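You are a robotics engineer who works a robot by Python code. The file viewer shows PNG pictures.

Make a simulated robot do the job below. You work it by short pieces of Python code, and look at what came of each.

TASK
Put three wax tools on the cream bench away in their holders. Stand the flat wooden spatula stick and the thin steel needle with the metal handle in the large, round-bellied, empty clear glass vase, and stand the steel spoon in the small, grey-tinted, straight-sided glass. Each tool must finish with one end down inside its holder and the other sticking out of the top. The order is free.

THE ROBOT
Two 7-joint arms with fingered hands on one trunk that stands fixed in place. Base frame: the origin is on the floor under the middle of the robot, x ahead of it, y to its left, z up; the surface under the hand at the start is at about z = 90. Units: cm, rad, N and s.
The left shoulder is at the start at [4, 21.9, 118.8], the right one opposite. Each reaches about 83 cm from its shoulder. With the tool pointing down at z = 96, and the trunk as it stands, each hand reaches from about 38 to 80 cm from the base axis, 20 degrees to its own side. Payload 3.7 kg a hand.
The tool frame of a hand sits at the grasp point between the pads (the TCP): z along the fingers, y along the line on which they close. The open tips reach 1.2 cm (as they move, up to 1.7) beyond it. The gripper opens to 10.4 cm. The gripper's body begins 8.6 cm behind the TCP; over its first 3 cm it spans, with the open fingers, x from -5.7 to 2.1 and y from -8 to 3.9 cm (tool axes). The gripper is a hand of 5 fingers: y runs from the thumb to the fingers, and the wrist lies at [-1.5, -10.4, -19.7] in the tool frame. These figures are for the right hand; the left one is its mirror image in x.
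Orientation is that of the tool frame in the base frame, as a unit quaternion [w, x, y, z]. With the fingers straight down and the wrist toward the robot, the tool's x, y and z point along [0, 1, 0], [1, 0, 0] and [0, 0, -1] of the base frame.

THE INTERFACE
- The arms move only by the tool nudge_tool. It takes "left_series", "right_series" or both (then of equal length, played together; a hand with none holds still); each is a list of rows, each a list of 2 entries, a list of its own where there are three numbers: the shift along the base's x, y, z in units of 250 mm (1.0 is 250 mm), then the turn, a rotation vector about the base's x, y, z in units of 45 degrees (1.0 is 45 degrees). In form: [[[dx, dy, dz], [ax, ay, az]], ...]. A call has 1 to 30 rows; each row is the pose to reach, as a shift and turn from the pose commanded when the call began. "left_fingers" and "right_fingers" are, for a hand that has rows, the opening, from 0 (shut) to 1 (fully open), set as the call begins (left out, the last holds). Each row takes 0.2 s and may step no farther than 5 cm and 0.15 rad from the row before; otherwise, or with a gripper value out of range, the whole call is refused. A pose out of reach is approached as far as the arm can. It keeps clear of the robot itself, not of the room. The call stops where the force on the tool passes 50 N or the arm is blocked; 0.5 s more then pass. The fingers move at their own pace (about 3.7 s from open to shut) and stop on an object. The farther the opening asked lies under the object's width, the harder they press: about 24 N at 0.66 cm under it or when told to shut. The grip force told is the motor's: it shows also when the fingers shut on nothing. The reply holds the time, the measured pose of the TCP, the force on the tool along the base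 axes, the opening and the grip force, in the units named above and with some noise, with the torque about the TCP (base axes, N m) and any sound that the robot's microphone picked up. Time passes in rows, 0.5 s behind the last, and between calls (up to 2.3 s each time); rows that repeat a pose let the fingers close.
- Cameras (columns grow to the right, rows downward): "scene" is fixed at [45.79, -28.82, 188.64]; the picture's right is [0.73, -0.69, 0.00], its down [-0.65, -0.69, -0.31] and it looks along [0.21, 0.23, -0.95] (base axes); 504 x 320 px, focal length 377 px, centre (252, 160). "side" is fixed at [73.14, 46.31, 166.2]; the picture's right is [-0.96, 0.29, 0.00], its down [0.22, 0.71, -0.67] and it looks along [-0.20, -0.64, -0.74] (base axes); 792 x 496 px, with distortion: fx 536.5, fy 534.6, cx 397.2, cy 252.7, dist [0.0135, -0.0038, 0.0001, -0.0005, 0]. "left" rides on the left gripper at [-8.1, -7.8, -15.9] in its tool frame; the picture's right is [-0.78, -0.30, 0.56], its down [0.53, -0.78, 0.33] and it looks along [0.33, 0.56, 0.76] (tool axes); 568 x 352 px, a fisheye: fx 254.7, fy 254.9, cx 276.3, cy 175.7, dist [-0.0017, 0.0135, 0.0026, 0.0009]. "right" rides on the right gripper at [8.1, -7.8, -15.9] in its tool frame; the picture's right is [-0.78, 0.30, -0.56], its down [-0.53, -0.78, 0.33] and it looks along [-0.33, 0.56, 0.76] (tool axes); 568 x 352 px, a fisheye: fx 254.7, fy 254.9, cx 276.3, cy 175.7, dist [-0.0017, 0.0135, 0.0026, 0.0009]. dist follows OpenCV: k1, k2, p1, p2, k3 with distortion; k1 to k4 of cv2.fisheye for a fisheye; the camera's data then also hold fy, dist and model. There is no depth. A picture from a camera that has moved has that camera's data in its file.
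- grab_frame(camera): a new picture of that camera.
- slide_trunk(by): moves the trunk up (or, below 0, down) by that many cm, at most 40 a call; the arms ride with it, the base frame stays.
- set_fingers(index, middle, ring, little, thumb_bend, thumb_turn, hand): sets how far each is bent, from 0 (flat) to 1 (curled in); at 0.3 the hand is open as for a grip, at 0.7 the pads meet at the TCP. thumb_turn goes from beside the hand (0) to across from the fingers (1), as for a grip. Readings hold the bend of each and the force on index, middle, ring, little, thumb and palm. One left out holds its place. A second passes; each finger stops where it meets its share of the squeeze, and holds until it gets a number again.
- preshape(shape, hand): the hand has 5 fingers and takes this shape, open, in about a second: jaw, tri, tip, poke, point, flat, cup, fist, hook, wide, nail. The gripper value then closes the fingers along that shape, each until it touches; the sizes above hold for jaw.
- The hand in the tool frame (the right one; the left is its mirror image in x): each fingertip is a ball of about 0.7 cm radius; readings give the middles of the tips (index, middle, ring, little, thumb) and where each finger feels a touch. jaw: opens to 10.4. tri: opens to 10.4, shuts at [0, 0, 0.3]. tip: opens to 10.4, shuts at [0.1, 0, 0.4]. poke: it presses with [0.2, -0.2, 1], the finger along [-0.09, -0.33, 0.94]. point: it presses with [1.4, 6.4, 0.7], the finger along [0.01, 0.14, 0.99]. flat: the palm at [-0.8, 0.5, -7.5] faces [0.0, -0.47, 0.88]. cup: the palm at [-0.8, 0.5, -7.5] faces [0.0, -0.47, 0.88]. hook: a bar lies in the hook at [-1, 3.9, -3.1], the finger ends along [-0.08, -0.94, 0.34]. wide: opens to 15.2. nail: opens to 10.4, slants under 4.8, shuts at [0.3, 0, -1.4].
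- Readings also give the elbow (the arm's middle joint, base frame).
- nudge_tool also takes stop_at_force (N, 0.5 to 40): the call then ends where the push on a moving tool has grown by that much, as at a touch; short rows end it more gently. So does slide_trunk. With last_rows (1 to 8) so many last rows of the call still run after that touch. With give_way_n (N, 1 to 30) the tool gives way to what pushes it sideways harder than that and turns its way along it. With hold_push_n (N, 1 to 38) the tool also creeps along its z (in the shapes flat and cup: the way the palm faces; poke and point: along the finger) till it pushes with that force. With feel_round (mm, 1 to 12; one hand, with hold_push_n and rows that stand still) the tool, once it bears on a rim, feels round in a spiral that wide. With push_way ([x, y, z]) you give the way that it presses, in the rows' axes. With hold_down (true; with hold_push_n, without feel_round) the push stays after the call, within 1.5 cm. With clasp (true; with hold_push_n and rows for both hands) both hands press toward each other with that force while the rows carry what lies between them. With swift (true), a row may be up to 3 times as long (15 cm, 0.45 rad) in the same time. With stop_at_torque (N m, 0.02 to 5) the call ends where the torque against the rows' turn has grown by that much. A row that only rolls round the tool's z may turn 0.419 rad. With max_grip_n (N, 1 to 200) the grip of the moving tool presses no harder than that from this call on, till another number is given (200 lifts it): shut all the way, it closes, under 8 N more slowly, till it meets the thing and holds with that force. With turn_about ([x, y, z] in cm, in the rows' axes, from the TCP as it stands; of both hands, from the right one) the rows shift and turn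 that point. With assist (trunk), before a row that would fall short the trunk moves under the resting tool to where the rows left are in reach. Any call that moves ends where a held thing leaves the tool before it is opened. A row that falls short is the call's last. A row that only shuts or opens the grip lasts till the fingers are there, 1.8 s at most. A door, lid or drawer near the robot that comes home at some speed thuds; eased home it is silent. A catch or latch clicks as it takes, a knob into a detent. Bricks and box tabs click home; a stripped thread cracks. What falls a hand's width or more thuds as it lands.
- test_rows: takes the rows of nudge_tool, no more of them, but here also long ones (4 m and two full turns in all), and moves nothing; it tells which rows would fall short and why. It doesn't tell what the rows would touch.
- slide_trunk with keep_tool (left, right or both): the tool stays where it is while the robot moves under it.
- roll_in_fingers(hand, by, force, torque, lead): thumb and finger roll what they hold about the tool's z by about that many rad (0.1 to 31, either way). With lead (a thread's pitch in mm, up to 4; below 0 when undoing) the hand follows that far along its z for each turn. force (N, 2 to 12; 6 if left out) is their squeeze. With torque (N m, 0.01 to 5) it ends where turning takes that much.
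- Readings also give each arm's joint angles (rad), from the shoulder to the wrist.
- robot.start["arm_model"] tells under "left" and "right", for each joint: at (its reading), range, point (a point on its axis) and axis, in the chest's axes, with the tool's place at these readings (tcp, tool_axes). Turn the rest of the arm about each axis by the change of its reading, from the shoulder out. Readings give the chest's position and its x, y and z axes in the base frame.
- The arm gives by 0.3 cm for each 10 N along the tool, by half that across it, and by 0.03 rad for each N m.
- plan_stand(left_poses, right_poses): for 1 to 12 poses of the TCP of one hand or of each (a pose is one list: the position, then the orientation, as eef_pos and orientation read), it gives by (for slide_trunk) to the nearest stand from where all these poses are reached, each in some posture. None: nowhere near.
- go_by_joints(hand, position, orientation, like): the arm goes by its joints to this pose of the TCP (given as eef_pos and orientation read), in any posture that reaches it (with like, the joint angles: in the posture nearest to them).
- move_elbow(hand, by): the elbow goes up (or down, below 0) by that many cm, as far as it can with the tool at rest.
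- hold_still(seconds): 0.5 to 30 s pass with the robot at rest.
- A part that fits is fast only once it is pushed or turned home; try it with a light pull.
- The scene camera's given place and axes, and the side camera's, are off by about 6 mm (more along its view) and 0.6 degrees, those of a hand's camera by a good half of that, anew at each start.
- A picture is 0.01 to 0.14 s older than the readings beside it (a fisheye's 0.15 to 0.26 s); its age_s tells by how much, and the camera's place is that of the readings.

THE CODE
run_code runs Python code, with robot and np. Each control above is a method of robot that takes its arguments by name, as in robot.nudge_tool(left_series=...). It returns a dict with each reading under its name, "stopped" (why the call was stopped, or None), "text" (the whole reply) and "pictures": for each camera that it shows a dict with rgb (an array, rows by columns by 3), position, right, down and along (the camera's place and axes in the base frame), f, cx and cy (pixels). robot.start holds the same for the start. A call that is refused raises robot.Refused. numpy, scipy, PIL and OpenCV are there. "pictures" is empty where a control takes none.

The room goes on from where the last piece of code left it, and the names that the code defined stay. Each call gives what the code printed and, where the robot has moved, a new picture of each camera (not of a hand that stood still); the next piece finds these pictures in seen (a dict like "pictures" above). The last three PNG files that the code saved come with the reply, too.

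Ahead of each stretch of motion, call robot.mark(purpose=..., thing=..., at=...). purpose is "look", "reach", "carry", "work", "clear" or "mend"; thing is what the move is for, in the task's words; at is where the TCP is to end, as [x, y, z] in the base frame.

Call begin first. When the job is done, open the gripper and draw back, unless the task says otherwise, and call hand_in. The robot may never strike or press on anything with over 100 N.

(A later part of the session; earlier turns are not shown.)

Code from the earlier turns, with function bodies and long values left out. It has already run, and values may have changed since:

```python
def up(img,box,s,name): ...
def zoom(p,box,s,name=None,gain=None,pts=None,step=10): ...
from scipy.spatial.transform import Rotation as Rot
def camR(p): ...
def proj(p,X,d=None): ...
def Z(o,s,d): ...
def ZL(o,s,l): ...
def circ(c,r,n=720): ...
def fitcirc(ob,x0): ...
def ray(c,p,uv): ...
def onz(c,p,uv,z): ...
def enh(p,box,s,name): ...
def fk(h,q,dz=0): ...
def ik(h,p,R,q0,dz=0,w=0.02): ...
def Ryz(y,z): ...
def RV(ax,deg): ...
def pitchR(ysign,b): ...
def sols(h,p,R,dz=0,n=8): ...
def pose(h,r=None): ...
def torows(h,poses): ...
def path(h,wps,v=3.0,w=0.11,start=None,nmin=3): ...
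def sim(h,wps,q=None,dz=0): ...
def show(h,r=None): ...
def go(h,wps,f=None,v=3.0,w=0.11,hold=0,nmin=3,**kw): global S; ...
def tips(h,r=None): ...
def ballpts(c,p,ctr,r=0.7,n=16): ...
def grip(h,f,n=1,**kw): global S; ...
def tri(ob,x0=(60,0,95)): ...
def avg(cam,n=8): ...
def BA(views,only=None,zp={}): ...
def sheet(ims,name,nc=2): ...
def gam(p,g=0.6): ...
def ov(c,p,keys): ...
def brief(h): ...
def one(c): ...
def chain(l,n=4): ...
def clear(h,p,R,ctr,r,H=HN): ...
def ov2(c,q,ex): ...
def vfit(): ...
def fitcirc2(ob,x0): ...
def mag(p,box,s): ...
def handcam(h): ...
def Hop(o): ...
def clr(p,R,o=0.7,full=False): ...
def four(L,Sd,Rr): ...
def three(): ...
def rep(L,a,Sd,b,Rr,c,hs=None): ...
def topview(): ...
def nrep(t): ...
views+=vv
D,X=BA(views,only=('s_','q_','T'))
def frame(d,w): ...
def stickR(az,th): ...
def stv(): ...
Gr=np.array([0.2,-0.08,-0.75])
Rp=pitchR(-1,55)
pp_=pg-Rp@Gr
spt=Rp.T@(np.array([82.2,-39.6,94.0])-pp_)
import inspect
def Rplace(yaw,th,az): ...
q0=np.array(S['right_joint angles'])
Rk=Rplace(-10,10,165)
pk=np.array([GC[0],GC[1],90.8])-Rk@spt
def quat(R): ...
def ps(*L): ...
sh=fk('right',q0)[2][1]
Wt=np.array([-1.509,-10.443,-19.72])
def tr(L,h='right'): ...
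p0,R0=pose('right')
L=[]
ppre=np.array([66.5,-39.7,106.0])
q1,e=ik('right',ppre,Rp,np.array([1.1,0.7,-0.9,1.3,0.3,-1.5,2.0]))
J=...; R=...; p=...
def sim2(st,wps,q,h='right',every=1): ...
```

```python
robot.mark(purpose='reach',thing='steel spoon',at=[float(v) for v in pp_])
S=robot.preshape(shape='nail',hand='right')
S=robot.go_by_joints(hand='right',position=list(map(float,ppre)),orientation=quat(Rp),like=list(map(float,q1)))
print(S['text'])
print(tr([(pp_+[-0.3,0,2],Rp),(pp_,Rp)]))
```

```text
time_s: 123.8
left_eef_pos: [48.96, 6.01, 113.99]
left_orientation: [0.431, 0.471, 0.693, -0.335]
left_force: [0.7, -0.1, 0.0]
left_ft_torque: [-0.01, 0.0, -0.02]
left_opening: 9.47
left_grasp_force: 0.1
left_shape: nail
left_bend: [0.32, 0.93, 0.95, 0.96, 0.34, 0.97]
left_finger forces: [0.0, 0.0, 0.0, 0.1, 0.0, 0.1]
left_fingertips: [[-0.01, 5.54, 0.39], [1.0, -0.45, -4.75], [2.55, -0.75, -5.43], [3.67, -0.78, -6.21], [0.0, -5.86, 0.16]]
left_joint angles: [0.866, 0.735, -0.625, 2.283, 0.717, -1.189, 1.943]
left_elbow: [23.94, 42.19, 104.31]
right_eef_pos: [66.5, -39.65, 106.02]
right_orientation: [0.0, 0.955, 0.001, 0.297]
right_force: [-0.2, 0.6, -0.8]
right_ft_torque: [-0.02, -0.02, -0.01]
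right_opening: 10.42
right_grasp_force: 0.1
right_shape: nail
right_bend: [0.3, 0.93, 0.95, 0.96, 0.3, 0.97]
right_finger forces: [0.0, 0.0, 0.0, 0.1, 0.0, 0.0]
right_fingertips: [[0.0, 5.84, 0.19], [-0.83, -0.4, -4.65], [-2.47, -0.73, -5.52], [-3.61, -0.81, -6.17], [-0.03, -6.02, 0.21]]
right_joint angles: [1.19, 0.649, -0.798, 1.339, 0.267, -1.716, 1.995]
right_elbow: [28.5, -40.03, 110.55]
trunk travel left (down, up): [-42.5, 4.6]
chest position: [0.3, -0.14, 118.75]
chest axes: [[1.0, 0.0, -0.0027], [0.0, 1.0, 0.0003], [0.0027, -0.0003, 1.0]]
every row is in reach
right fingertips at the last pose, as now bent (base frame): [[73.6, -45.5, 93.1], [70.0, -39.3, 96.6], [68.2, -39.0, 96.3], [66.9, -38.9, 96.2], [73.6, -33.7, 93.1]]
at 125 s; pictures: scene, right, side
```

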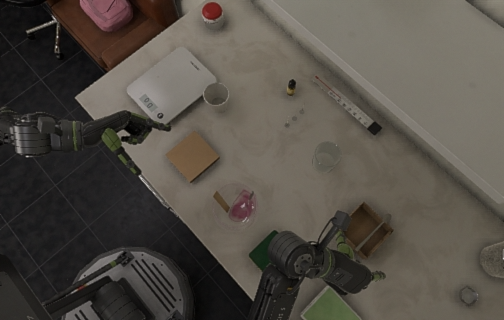

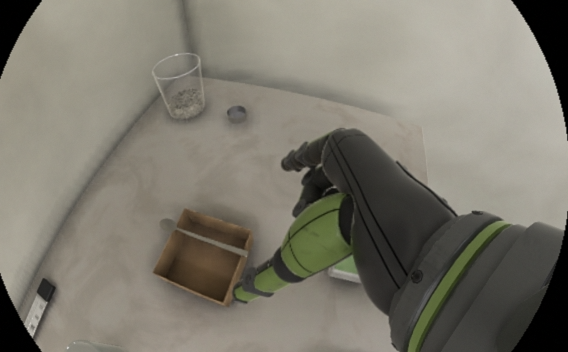

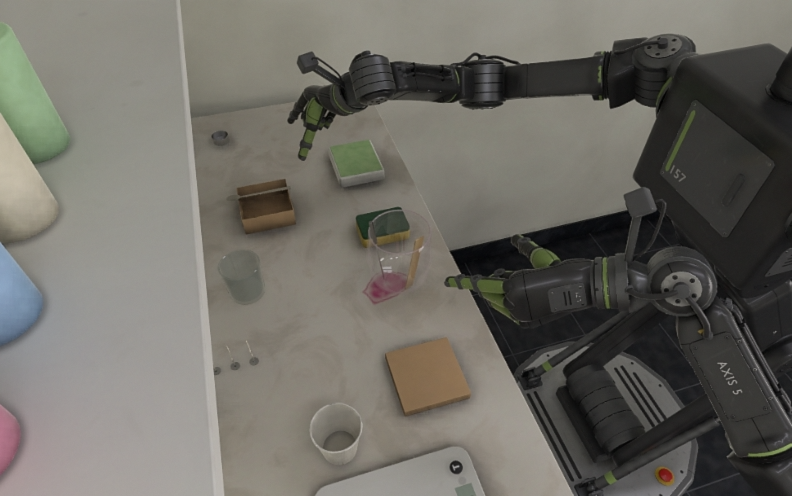

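```python
R1=avg('right',8)
pts=[proj(R1,X[k],D['right']) for k in ['sp_h','sp_b','x_mm','x_mp','x_pm','x_pp','xb_mp']]
print(np.round(pts,1))
print(np.round([proj(R1,X[k]) for k in ['sp_h','sp_b','x_mm','x_mp','x_pm','x_pp','xb_mp']],1))
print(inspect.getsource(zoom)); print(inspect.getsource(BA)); print(len(views), views[-1][0], views[-1][2:] )
zoom(R1,(145,200,265,310),8,'a.png',gain=(0.5,99.9),pts=pts)
zoom(R1,(145,200,265,310),8,'b.png',gain=(0.5,99.9))
print(D)
```

```text
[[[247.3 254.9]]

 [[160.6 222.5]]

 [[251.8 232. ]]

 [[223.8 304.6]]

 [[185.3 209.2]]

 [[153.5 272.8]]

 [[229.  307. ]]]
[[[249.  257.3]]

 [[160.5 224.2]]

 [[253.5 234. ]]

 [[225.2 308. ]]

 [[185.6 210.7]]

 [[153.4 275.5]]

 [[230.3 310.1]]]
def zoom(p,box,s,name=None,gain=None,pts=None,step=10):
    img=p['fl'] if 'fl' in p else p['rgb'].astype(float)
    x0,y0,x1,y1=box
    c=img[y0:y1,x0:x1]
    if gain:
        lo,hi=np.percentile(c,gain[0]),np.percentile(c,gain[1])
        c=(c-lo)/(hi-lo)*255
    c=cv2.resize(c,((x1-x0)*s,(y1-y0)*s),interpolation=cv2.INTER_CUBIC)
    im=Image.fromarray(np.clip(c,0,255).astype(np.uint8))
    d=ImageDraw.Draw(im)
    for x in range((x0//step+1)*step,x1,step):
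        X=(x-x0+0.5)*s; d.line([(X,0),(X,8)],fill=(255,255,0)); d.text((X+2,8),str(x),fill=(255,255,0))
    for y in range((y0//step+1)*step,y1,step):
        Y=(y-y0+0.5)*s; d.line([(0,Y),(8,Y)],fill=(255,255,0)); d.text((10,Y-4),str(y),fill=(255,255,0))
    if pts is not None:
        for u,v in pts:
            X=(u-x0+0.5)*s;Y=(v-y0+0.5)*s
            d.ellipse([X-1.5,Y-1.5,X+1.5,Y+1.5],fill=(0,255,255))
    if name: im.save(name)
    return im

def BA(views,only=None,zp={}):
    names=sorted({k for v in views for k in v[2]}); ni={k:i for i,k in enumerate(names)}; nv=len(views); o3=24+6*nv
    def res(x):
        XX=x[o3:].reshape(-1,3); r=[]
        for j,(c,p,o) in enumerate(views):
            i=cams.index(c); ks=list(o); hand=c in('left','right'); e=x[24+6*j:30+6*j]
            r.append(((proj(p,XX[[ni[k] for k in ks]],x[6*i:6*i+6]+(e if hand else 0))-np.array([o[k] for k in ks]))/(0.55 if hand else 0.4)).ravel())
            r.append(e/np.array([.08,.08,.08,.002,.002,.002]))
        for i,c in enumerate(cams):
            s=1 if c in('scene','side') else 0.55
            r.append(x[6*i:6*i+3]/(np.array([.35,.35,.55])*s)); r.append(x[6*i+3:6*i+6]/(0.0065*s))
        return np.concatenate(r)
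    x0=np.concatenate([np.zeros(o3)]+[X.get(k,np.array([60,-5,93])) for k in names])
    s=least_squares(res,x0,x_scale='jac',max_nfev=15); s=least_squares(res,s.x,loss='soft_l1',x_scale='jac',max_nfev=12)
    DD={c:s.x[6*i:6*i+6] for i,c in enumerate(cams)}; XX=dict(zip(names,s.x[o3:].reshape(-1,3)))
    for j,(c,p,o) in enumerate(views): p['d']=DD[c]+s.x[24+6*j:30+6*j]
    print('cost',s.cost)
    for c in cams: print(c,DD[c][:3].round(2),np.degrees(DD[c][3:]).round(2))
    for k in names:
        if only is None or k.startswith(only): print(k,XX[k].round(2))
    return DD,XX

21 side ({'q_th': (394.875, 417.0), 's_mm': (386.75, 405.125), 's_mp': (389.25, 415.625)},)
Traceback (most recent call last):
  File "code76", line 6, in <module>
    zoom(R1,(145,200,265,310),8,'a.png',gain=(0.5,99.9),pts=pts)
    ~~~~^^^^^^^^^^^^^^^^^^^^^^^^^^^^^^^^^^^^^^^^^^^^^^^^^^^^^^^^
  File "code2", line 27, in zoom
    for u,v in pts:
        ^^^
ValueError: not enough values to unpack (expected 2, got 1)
at 131 s; pictures: none, as the robot has not moved
```

```python
K=['sp_h','sp_b','x_mm','x_mp','x_pm','x_pp','xb_mp']
pts=proj(R1,np.array([X[k] for k in K]),D['right'])
zoom(R1,(145,200,265,315),8,'a.png',gain=(0.5,99.9),pts=pts)
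zoom(R1,(145,200,265,315),8,'b.png',gain=(0.5,99.9))
print(D)
```

```text
{'scene': array([-0.039, -0.404,  0.092,  0.003, -0.009, -0.001]), 'side': array([-0.108,  0.317, -0.109,  0.001,  0.003,  0.001]), 'left': array([-0.382, -0.115, -0.313,  0.002, -0.007,  0.002]), 'right': array([ 0.267,  0.108, -0.584, -0.   , -0.   , -0.   ])}
at 131 s; pictures: a.png, b.png
```

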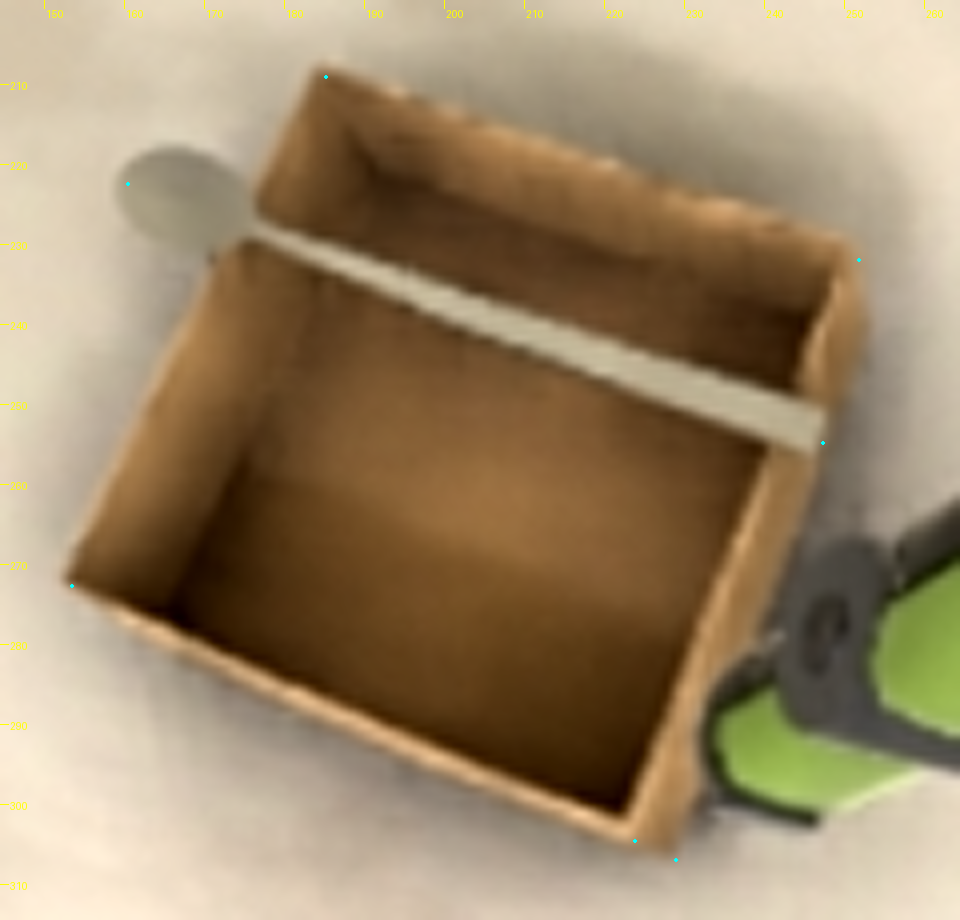

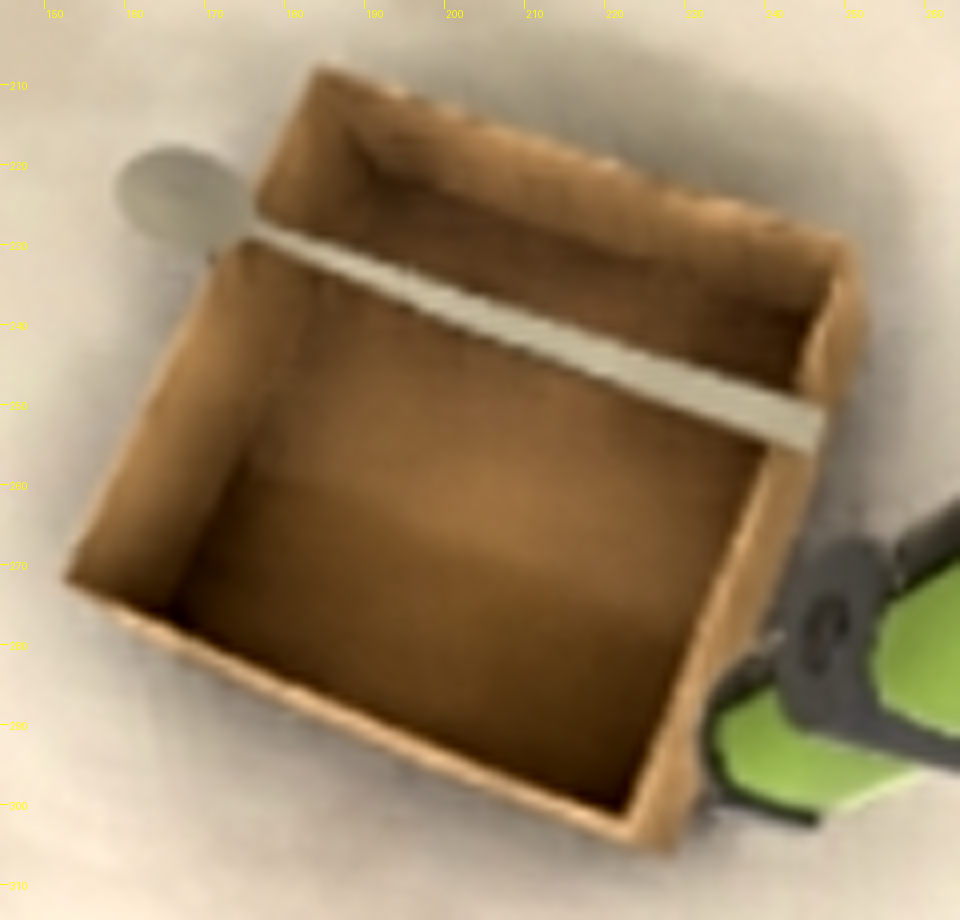

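```python
zz=ZL((145,200),8,[(819,432),(116,180),(850,238),(632,837),(320,63),(62,578),(675,851)])
views.append(('right',R1,dict(zip(K,zz))))
D,X=BA(views,only=('sp','x'))
Rp2=RV([1,0,0],-4)@Rp
def rollpath(Ra,Rb,s):
    rv=Rot.from_matrix(Rb@Ra.T).as_rotvec()
    if rv[0]>0: a=np.linalg.norm(rv); rv=rv/a*(a-2*np.pi)
    return Rot.from_rotvec(rv*s).as_matrix()@Ra
wps=[(pp_+[0,0,2],Rp2),(pp_,Rp2),(pp_+[0,0,5],Rp2)]
wa=pp_+[0,0,5]+Rp2@Wt; wb=pk+[0,0,9]+Rk@Wt
for s in (0.2,0.4,0.6,0.8,1.0):
    R=rollpath(Rp2,Rk,s); w=wa+(wb-wa)*s+np.array([-2,0,3])*np.sin(np.pi*s); wps.append((w-R@Wt,R))
wps.append((pk,Rk))
print(tr(wps))
_=sim2(pose('right'),wps,np.array(S['right_joint angles']),every=3)
```

```text
cost 84.77800715814229
scene [-0.04 -0.46 -0.04] [ 0.12 -0.48 -0.1 ]
side [-0.1   0.33 -0.19] [0.1  0.13 0.04]
left [-0.4  -0.13 -0.31] [ 0.13 -0.42  0.07]
right [ 0.29  0.19 -0.54] [0.03 0.03 0.03]
sp_b [ 82.29 -39.67  94.12]
sp_h [ 69.49 -39.76  94.01]
x_mm [ 70.09 -42.97  93.79]
x_mp [ 69.96 -32.98  93.99]
x_pm [ 79.98 -42.97  93.82]
x_pp [ 79.93 -33.12  93.89]
xb_mp [ 70.06 -33.15  89.93]
every row is in reach
right fingertips at the last pose, as now bent (base frame): [[81.7, -12.3, 99.3], [76.7, -17.7, 102.3], [76.6, -18.0, 104.1], [76.4, -18.0, 105.4], [79.7, -23.9, 99.5]]
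0 [ 67.5 -39.7 105.3] [ 1.2   0.62 -0.81  1.27  0.25 -1.67  1.99] e 0.0 elb [ 29. -39. 110.] wr [ 55. -29. 121.] cam [ 65. -32. 123.] bowl [ 76. -40. 106.]
3 [ 72.8 -39.7  98.8] [ 1.21  0.46 -0.89  0.89  0.15 -1.4   2.03] e 0.0 elb [ 32. -34. 110.] wr [ 60. -29. 114.] cam [ 70. -31. 116.] bowl [ 82. -40. 100.]
6 [ 73.5 -39.7  96.1] [ 1.2   0.42 -0.91  0.8   0.12 -1.33  2.06] e 0.0 elb [ 32. -33. 109.] wr [ 61. -28. 111.] cam [ 71. -31. 113.] bowl [ 82. -40.  97.]
9 [ 74.3 -39.6 102.1] [ 1.26  0.48 -0.98  0.91  0.09 -1.33  1.88] e 0.0 elb [ 32. -35. 111.] wr [ 60. -28. 115.] cam [ 70. -28. 117.] bowl [ 83. -38. 102.]
12 [ 76.2 -39.1 105.6] [ 1.3   0.5  -1.07  0.94  0.04 -1.19  1.68] e 0.0 elb [ 32. -36. 112.] wr [ 60. -28. 116.] cam [ 70. -25. 118.] bowl [ 84. -36. 105.]
15 [ 77.9 -37.5 109.2] [ 1.36  0.53 -1.15  0.97  0.01 -1.05  1.48] e 0.0 elb [ 32. -36. 114.] wr [ 60. -27. 117.] cam [ 69. -22. 118.] bowl [ 85. -33. 107.]
18 [ 79.3 -34.8 111.8] [ 1.41  0.55 -1.24  1.    0.01 -0.88  1.28] e 0.0 elb [ 32. -37. 115.] wr [ 59. -27. 118.] cam [ 68. -20. 117.] bowl [ 85. -29. 108.]
21 [ 80.6 -31.5 113.5] [ 1.46  0.55 -1.34  0.99  0.04 -0.69  1.06] e 0.0 elb [ 32. -37. 116.] wr [ 59. -27. 119.] cam [ 66. -19. 116.] bowl [ 85. -26. 109.]
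24 [ 81.3 -28.  114. ] [ 1.53  0.55 -1.47  0.98  0.13 -0.5   0.84] e 0.0 elb [ 32. -37. 118.] wr [ 60. -26. 119.] cam [ 64. -18. 114.] bowl [ 85. -23. 108.]
27 [ 81.6 -24.3 113.2] [ 1.63  0.52 -1.69  0.95  0.27 -0.29  0.64] e 0.0 elb [ 33. -36. 120.] wr [ 60. -26. 119.] cam [ 63. -19. 112.] bowl [ 84. -20. 106.]
30 [ 81.5 -21.  112.1] [ 1.77  0.45 -2.05  0.89  0.39 -0.05  0.57] e 0.0 elb [ 33. -34. 124.] wr [ 61. -25. 119.] cam [ 62. -20. 110.] bowl [ 83. -19. 104.]
33 [ 80.6 -18.2 109.7] [ 1.83  0.36 -2.29  0.84  0.34  0.17  0.56] e 0.0 elb [ 34. -32. 125.] wr [ 61. -25. 119.] cam [ 61. -21. 109.] bowl [ 81. -18. 101.]
36 [ 80.6 -18.  103.2] [ 1.69  0.36 -2.21  0.76  0.29  0.22  0.42] e 0.0 elb [ 34. -31. 121.] wr [ 62. -25. 113.] cam [ 62. -23. 103.] bowl [ 81. -18.  95.]
38 [ 80.6 -18.   99.5] [ 1.58  0.35 -2.11  0.71  0.29  0.22  0.33] e 0.0 elb [ 34. -31. 118.] wr [ 62. -25. 109.] cam [ 62. -23.  99.] bowl [ 81. -18.  91.]
at 133 s; pictures: scene, side
```

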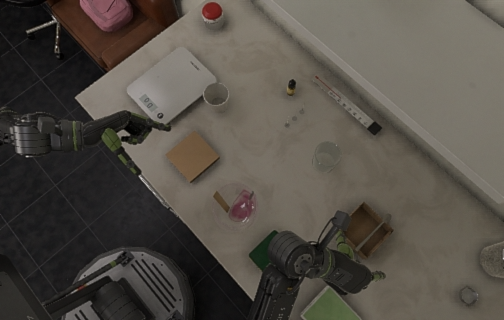

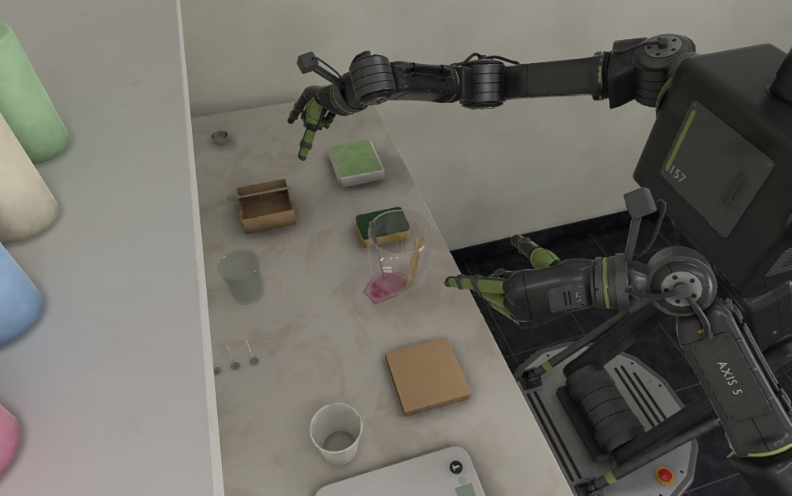

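```python
pg=np.array([73.25,-39.72,93.97]); pp_=pg-Rp2@Gr
robot.mark(purpose='reach',thing='steel spoon',at=[float(v) for v in pp_])
go('right',[(pp_+[-1.5,0,6],Rp2),(pp_+[0,0,1.9],Rp2)],f=0.16,nmin=16)
show('right'); print(tips('right'))
R2=avg('right',8); C2=avg('scene',8); S2=avg('side',8); L2=avg('left',8)
```

```text
stopped None t 138.1
  eef_pos [73.42, -39.99, 95.16]
  orientation [0.033, 0.952, 0.011, 0.304]
  force [-0.2, 0.3, 0.1]
  ft_torque [0.02, -0.02, -0.01]
  opening 1.7
  grasp_force 0.1
  bend [0.73, 0.93, 0.95, 0.96, 0.5, 1.0]
  finger forces [0.0, 0.1, 0.0, 0.0, 0.0, 0.0]
  fingertips [[0.24, 1.64, -1.43], [-0.83, -0.4, -4.65], [-2.47, -0.73, -5.52], [-3.66, -0.82, -6.25], [0.23, -1.59, -1.52]]
  joint angles [1.166, 0.422, -0.874, 0.81, 0.089, -1.316, 2.068]
  elbow [31.85, -33.57, 108.19]
[[ 72.788 -41.536  96.575]
 [ 70.048 -39.364  98.433]
 [ 68.207 -39.053  98.169]
 [ 66.814 -38.971  98.068]
 [ 72.725 -38.309  96.418]]
at 158 s; pictures: scene, right, side
```

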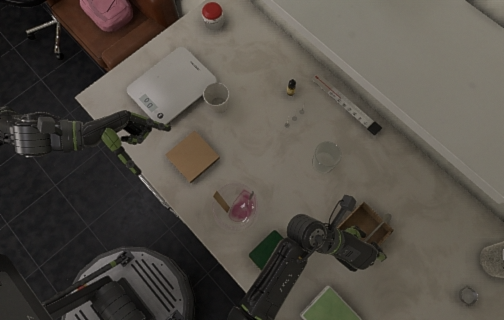

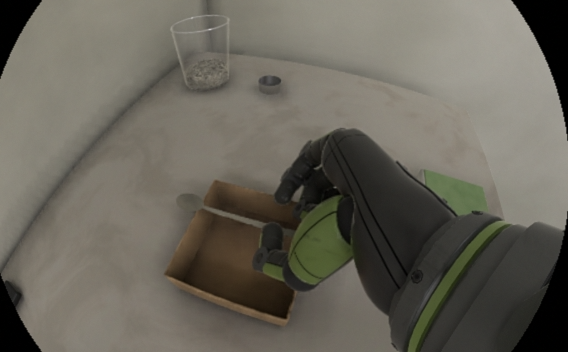

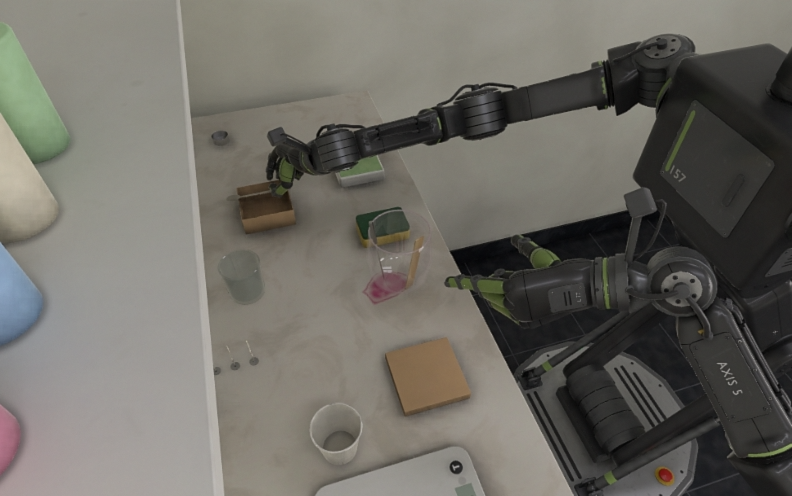

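```python
tp=tips('right'); KX=np.array([X[k] for k in K])
zoom(R2,(160,170,320,330),6,'a.png',gain=(0.5,99.9),pts=ov2('right',R2,KX))
print(proj(L2,KX,D['left']).round(0))
a=zoom(gam(S2),(222,150,312,240),7,gain=(0.5,99.9),pts=ov2('side',S2,KX))
b=zoom(gam(C2),(325,195,405,275),8,gain=(0.5,99.9),pts=ov2('scene',C2,KX))
sheet([a,b],'b.png')
u=proj(L2,np.array([pg]),D['left'])[0].astype(int)
zoom(gam(L2),(u[0]-40,u[1]-35,u[0]+40,u[1]+35),10,'c.png',gain=(0.5,99.9),pts=ov2('left',L2,KX))
```

```text
[[392. 235.]
 [382. 197.]
 [398. 236.]
 [376. 228.]
 [390. 207.]
 [369. 198.]
 [365. 235.]]
at 158 s; pictures: a.png, b.png, c.png
```

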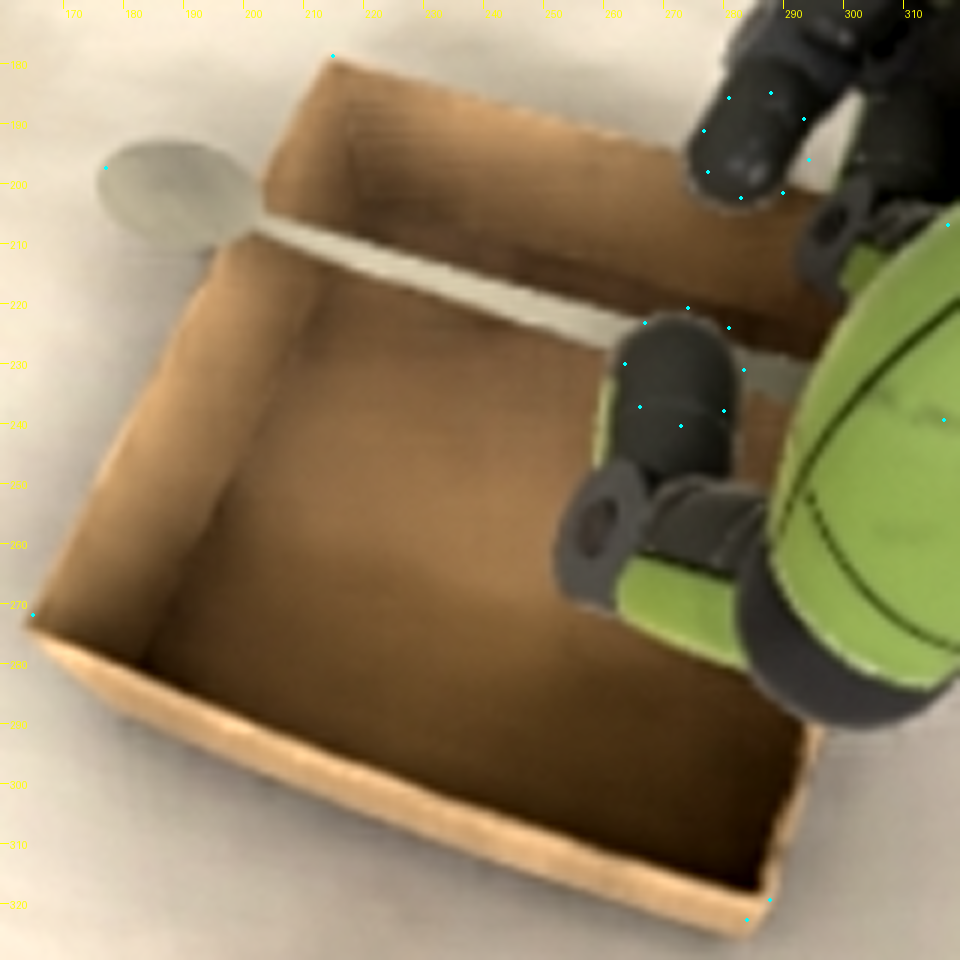

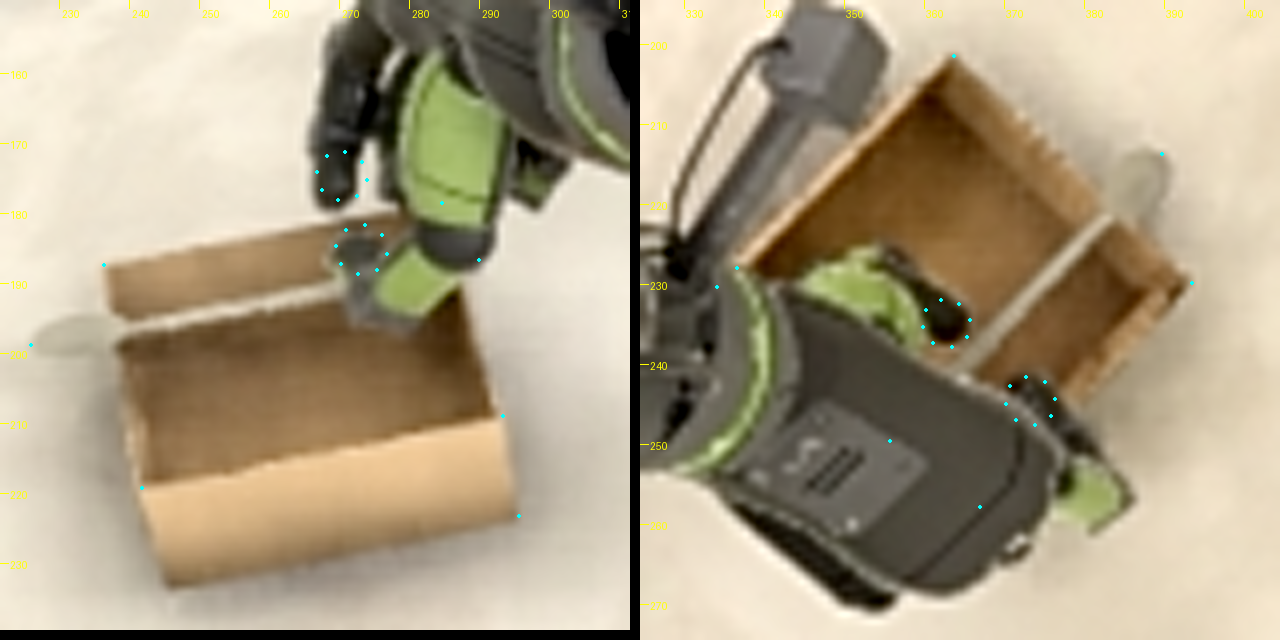

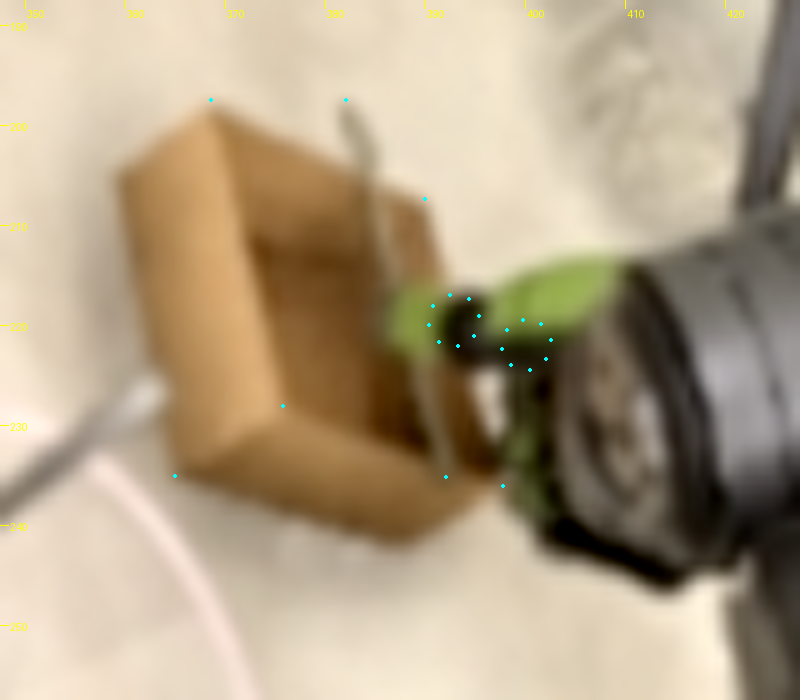

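```python
v1=dict(zip(['sp_b','x_pm','x_pp','x_mp','r_ix','r_th'],ZL((160,170),6,[(96,180),(330,57),(24,624),(745,937),(735,160),(680,374)])))
v2=dict(zip(['sp_b','x_pm','x_pp','x_mp','xb_mp','r_ix'],ZL((222,150),7,[(30,344),(103,264),(141,489),(505,418),(520,516),(335,184)])))
v3=dict(zip(['sp_b','x_pm','x_pp','r_ix','r_th'],ZL((325,195),8,[(1164-640,153),(1194-640,283),(953-640,54),(390,399),(306,318)])))
v4=dict(zip(['sp_b','sp_h','x_pm','x_pp','x_mp','xb_mp','x_mm','r_th'],ZL((u[0]-40,u[1]-35),10,[(345,103),(447,478),(426,200),(213,103),(283,408),(175,474),(505,486),(462,322)])))
views+= [('right',R2,v1),('side',S2,v2),('scene',C2,v3),('left',L2,v4)]
X['r_ix']=tp[0]; X['r_th']=tp[4]
D,X=BA(views,only=('sp','x','r_'))
print(X['r_ix']-tp[0],X['r_th']-tp[4])
# handle line check in right view
for uv in ZL((160,170),6,[(300,237),(450,285),(590,328)]):
    print(uv)
hl=np.array([X['sp_h']+(X['sp_b']-X['sp_h'])*t for t in np.linspace(0,1,14)])
zoom(R2,(170,185,300,245),8,'a.png',gain=(0.5,99.9),pts=proj(R2,hl,R2['d']))
```

```text
cost 99.91247750847194
scene [-0.01 -0.43  0.03] [ 0.13 -0.5  -0.09]
side [-0.13  0.36 -0.12] [0.12 0.14 0.02]
left [-0.4  -0.13 -0.28] [ 0.14 -0.42  0.05]
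right [ 0.37  0.13 -0.48] [ 0.01 -0.07 -0.02]
r_ix [ 72.97 -41.56  96.31]
r_th [ 72.64 -38.19  96.78]
sp_b [ 82.28 -39.62  94.13]
sp_h [ 69.49 -39.73  94.03]
x_mm [ 70.09 -42.93  93.8 ]
x_mp [ 69.97 -32.89  94.01]
x_pm [ 79.97 -42.98  93.83]
x_pp [ 79.93 -33.09  93.89]
xb_mp [ 70.05 -33.11  89.95]
[ 0.183 -0.025 -0.263] [-0.081  0.116  0.362]
[209.5 209. ]
[234.5 217. ]
[257.833 224.167]
at 158 s; pictures: a.png
```

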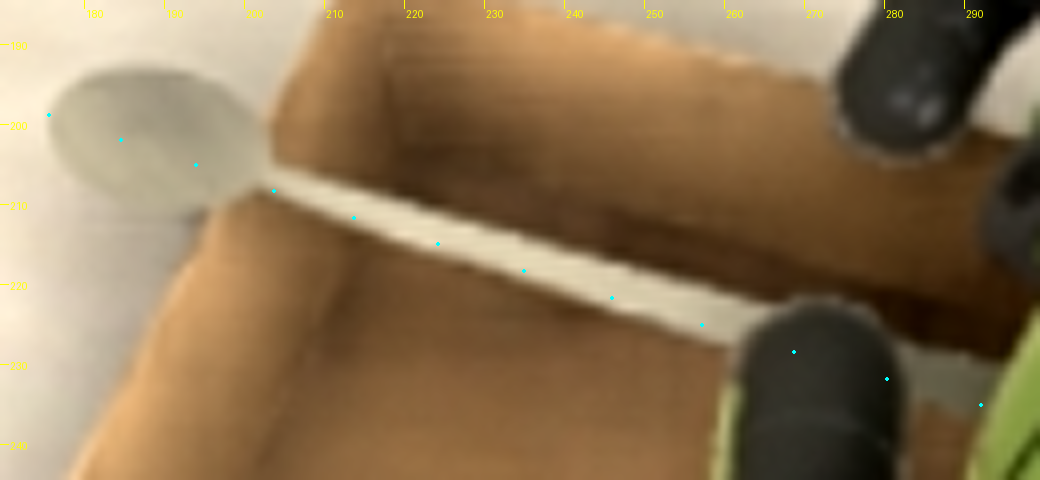

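```python
from scipy.ndimage import map_coordinates
def prof(p,d,x,ax):
    offs=np.linspace(-1.1,1.1,45); out=[]
    for o in offs:
        Q=np.array([[xx,-39.72,94.03] for xx in np.linspace(x-0.6,x+0.6,13)]); Q[:,ax]+=o
        uv=proj(p,Q,d); out.append(map_coordinates(p['fl'][...,2],[uv[:,1],uv[:,0]],order=1).mean())
    out=np.array(out); bg=np.linspace(out[:4].mean(),out[-4:].mean(),45); w=out-bg; w=np.maximum(w-0.4*w.max(),0)
    return (offs*w).sum()/w.sum()
for x in (74.8,76,77.5):
    A=[];B=[]
    for nm,p in (('right1',R1),('right2',R2),('scene',C2),('side',S2),('left',L2)):
        ax=2 if nm=='left' else 1
        o=prof(p,p['d'],x,ax); Q=np.array([x,-39.72,94.03]); Q[ax]+=o
        r=Q-np.array(p['position']); n=np.array([-r[2],r[1]]); n/=np.linalg.norm(n); A.append(n); B.append(n@Q[1:]); print(nm,round(o,2),end='; ')
    print(x,np.linalg.lstsq(np.array(A),np.array(B),rcond=None)[0])
```

```text
right1 -0.01; right2 -0.13; scene -0.03; side 0.06; left -0.16; 74.8 [-39.808  93.879]
right1 -0.0; right2 -0.13; scene -0.0; side 0.08; left 0.09; 76 [-39.741  94.057]
right1 -0.02; right2 -0.1; scene -0.02; side 0.05; left 0.07; 77.5 [-39.754  94.039]
at 158 s; pictures: none, as the robot has not moved
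```

```python
p,R=pose('right'); tgt=p+[0.1,0.06,-1.97]
robot.mark(purpose='reach',thing='steel spoon',at=[float(v) for v in tgt])
go('right',[(tgt,Rp2)],nmin=5,stop_at_force=3)
show('right'); tp=tips('right'); print(tp[[0,4]])
R3=avg('right',4); S3=avg('side',4); L3=avg('left',4)
KX=np.array([X[k] for k in K]+[[73.2,-39.75,94.04]])
zoom(R3,(150,150,320,320),6,'a.png',gain=(0.5,99.9),pts=ov2('right',R3,KX))
a=zoom(gam(S3),(222,150,312,240),7,gain=(0.5,99.9),pts=ov2('side',S3,KX))
b=zoom(gam(L3),(u[0]-35,u[1]-35,u[0]+35,u[1]+35),9,gain=(0.5,99.9),pts=ov2('left',L3,KX))
sheet([a,b],'b.png')
```

```text
stopped None t 160.4
  eef_pos [73.6, -39.92, 93.19]
  orientation [0.033, 0.952, 0.011, 0.303]
  force [-0.3, -0.5, 0.9]
  ft_torque [-0.04, 0.1, 0.01]
  opening 1.7
  grasp_force 0.1
  bend [0.73, 0.93, 0.95, 0.96, 0.5, 1.0]
  finger forces [0.0, 0.0, 1.7, 0.0, 0.0, 0.1]
  fingertips [[0.24, 1.64, -1.43], [-0.83, -0.4, -4.65], [-2.49, -0.64, -5.63], [-3.66, -0.82, -6.25], [0.23, -1.59, -1.52]]
  joint angles [1.147, 0.401, -0.878, 0.764, 0.072, -1.274, 2.089]
  elbow [31.74, -33.05, 107.78]
  right_touch [None, None, [-3.02, 0.34, -3.07], None, None]
[[ 72.971 -41.466  94.607]
 [ 72.908 -38.239  94.449]]
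at 168 s; pictures: scene, right, side, a.png, b.png
```

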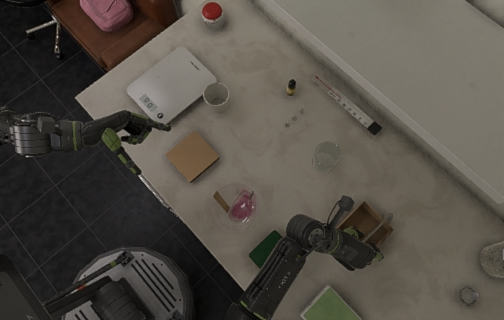

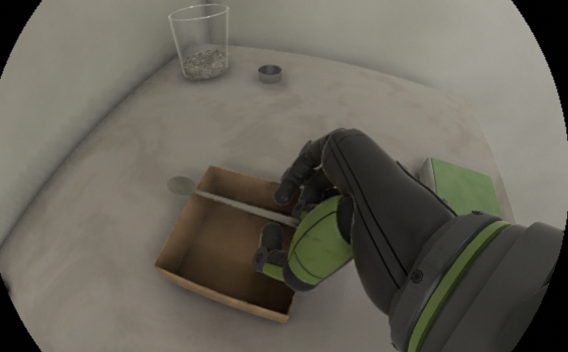

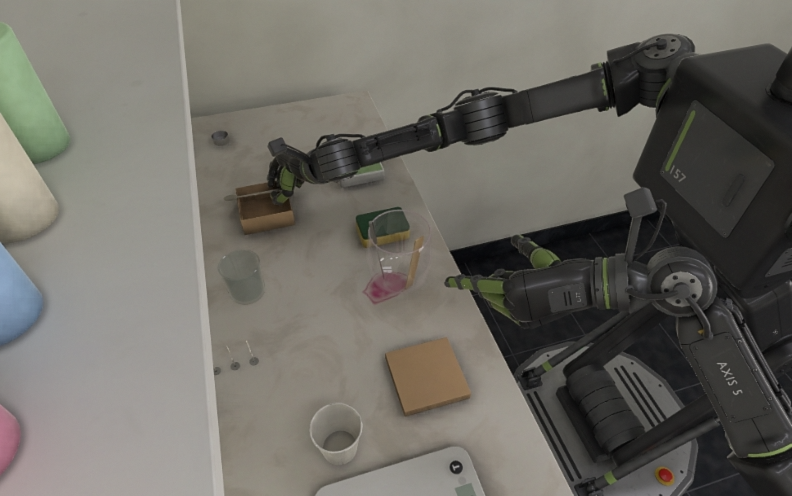

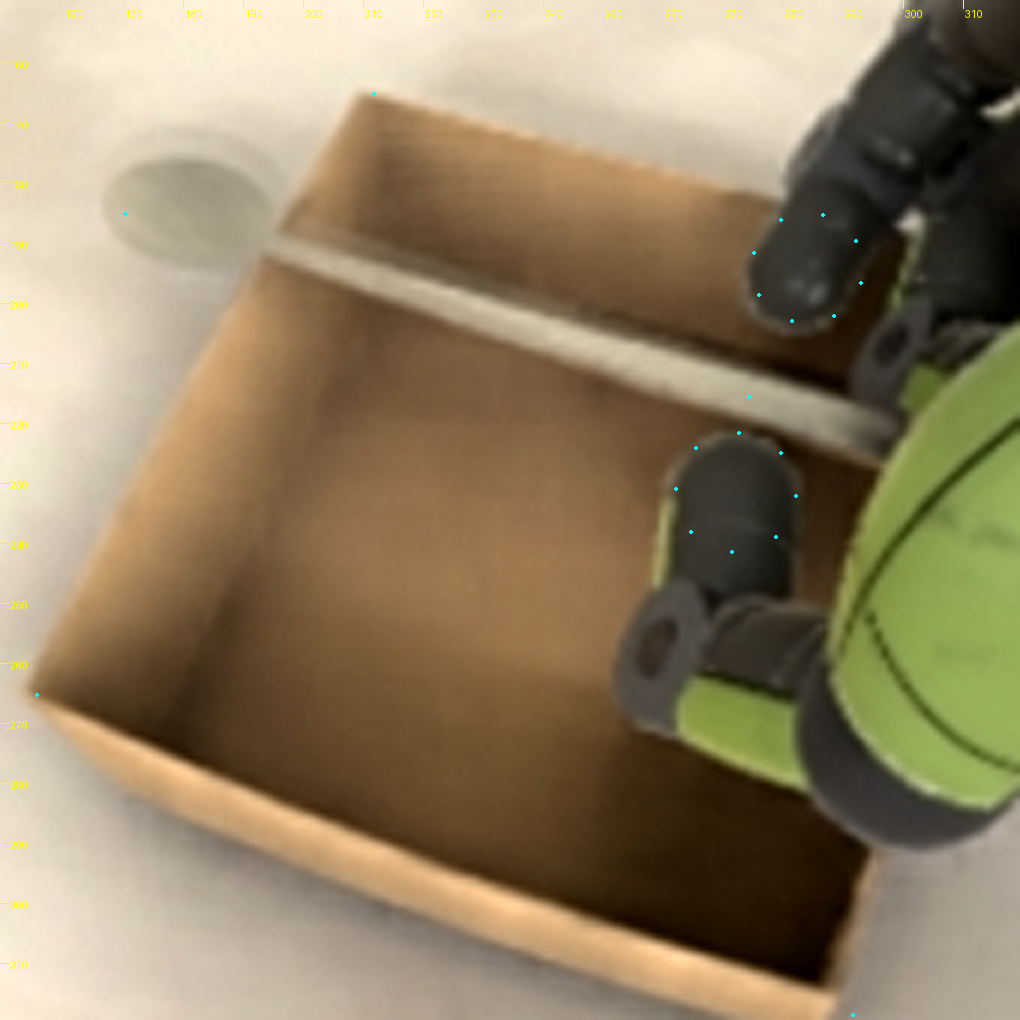

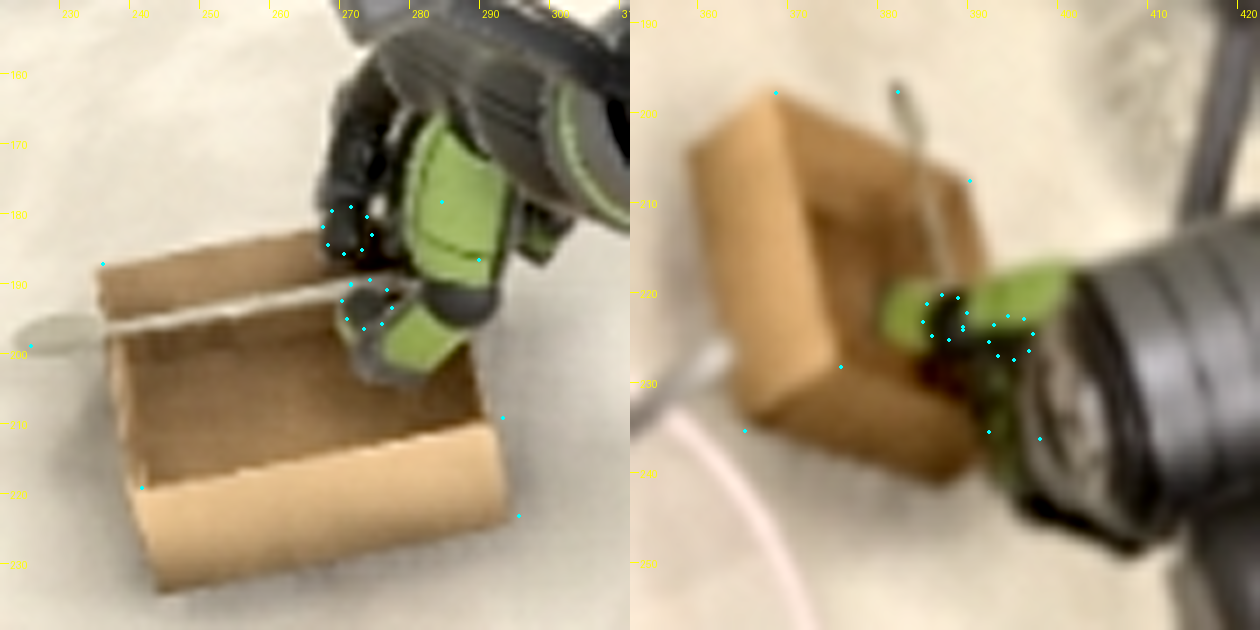

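```python
R4=avg('right',4); S4=avg('side',4); L4=avg('left',4); C4=avg('scene',4)
r=robot.grab_frame(camera='right'); print({k:v for k,v in r.items() if k.startswith('right_')})
zoom(R4,(150,150,320,320),6,'a.png',gain=(0.5,99.9),pts=ov2('right',R4,KX))
a=zoom(gam(S4),(217,150,307,240),7,gain=(0.5,99.9),pts=ov2('side',S4,KX))
b=zoom(gam(L4),(u[0]-35,u[1]-35,u[0]+35,u[1]+35),9,gain=(0.5,99.9),pts=ov2('left',L4,KX))
c=zoom(gam(C4),(325,195,404,274),8,gain=(0.5,99.9),pts=ov2('scene',C4,KX))
sheet([a,b,c],'b.png')
p,R=pose('right'); print(p+R@[-3.02,0.34,-3.07])
```

```text
{}
[ 69.361 -40.21   93.972]
at 180 s; pictures: a.png, b.png
```

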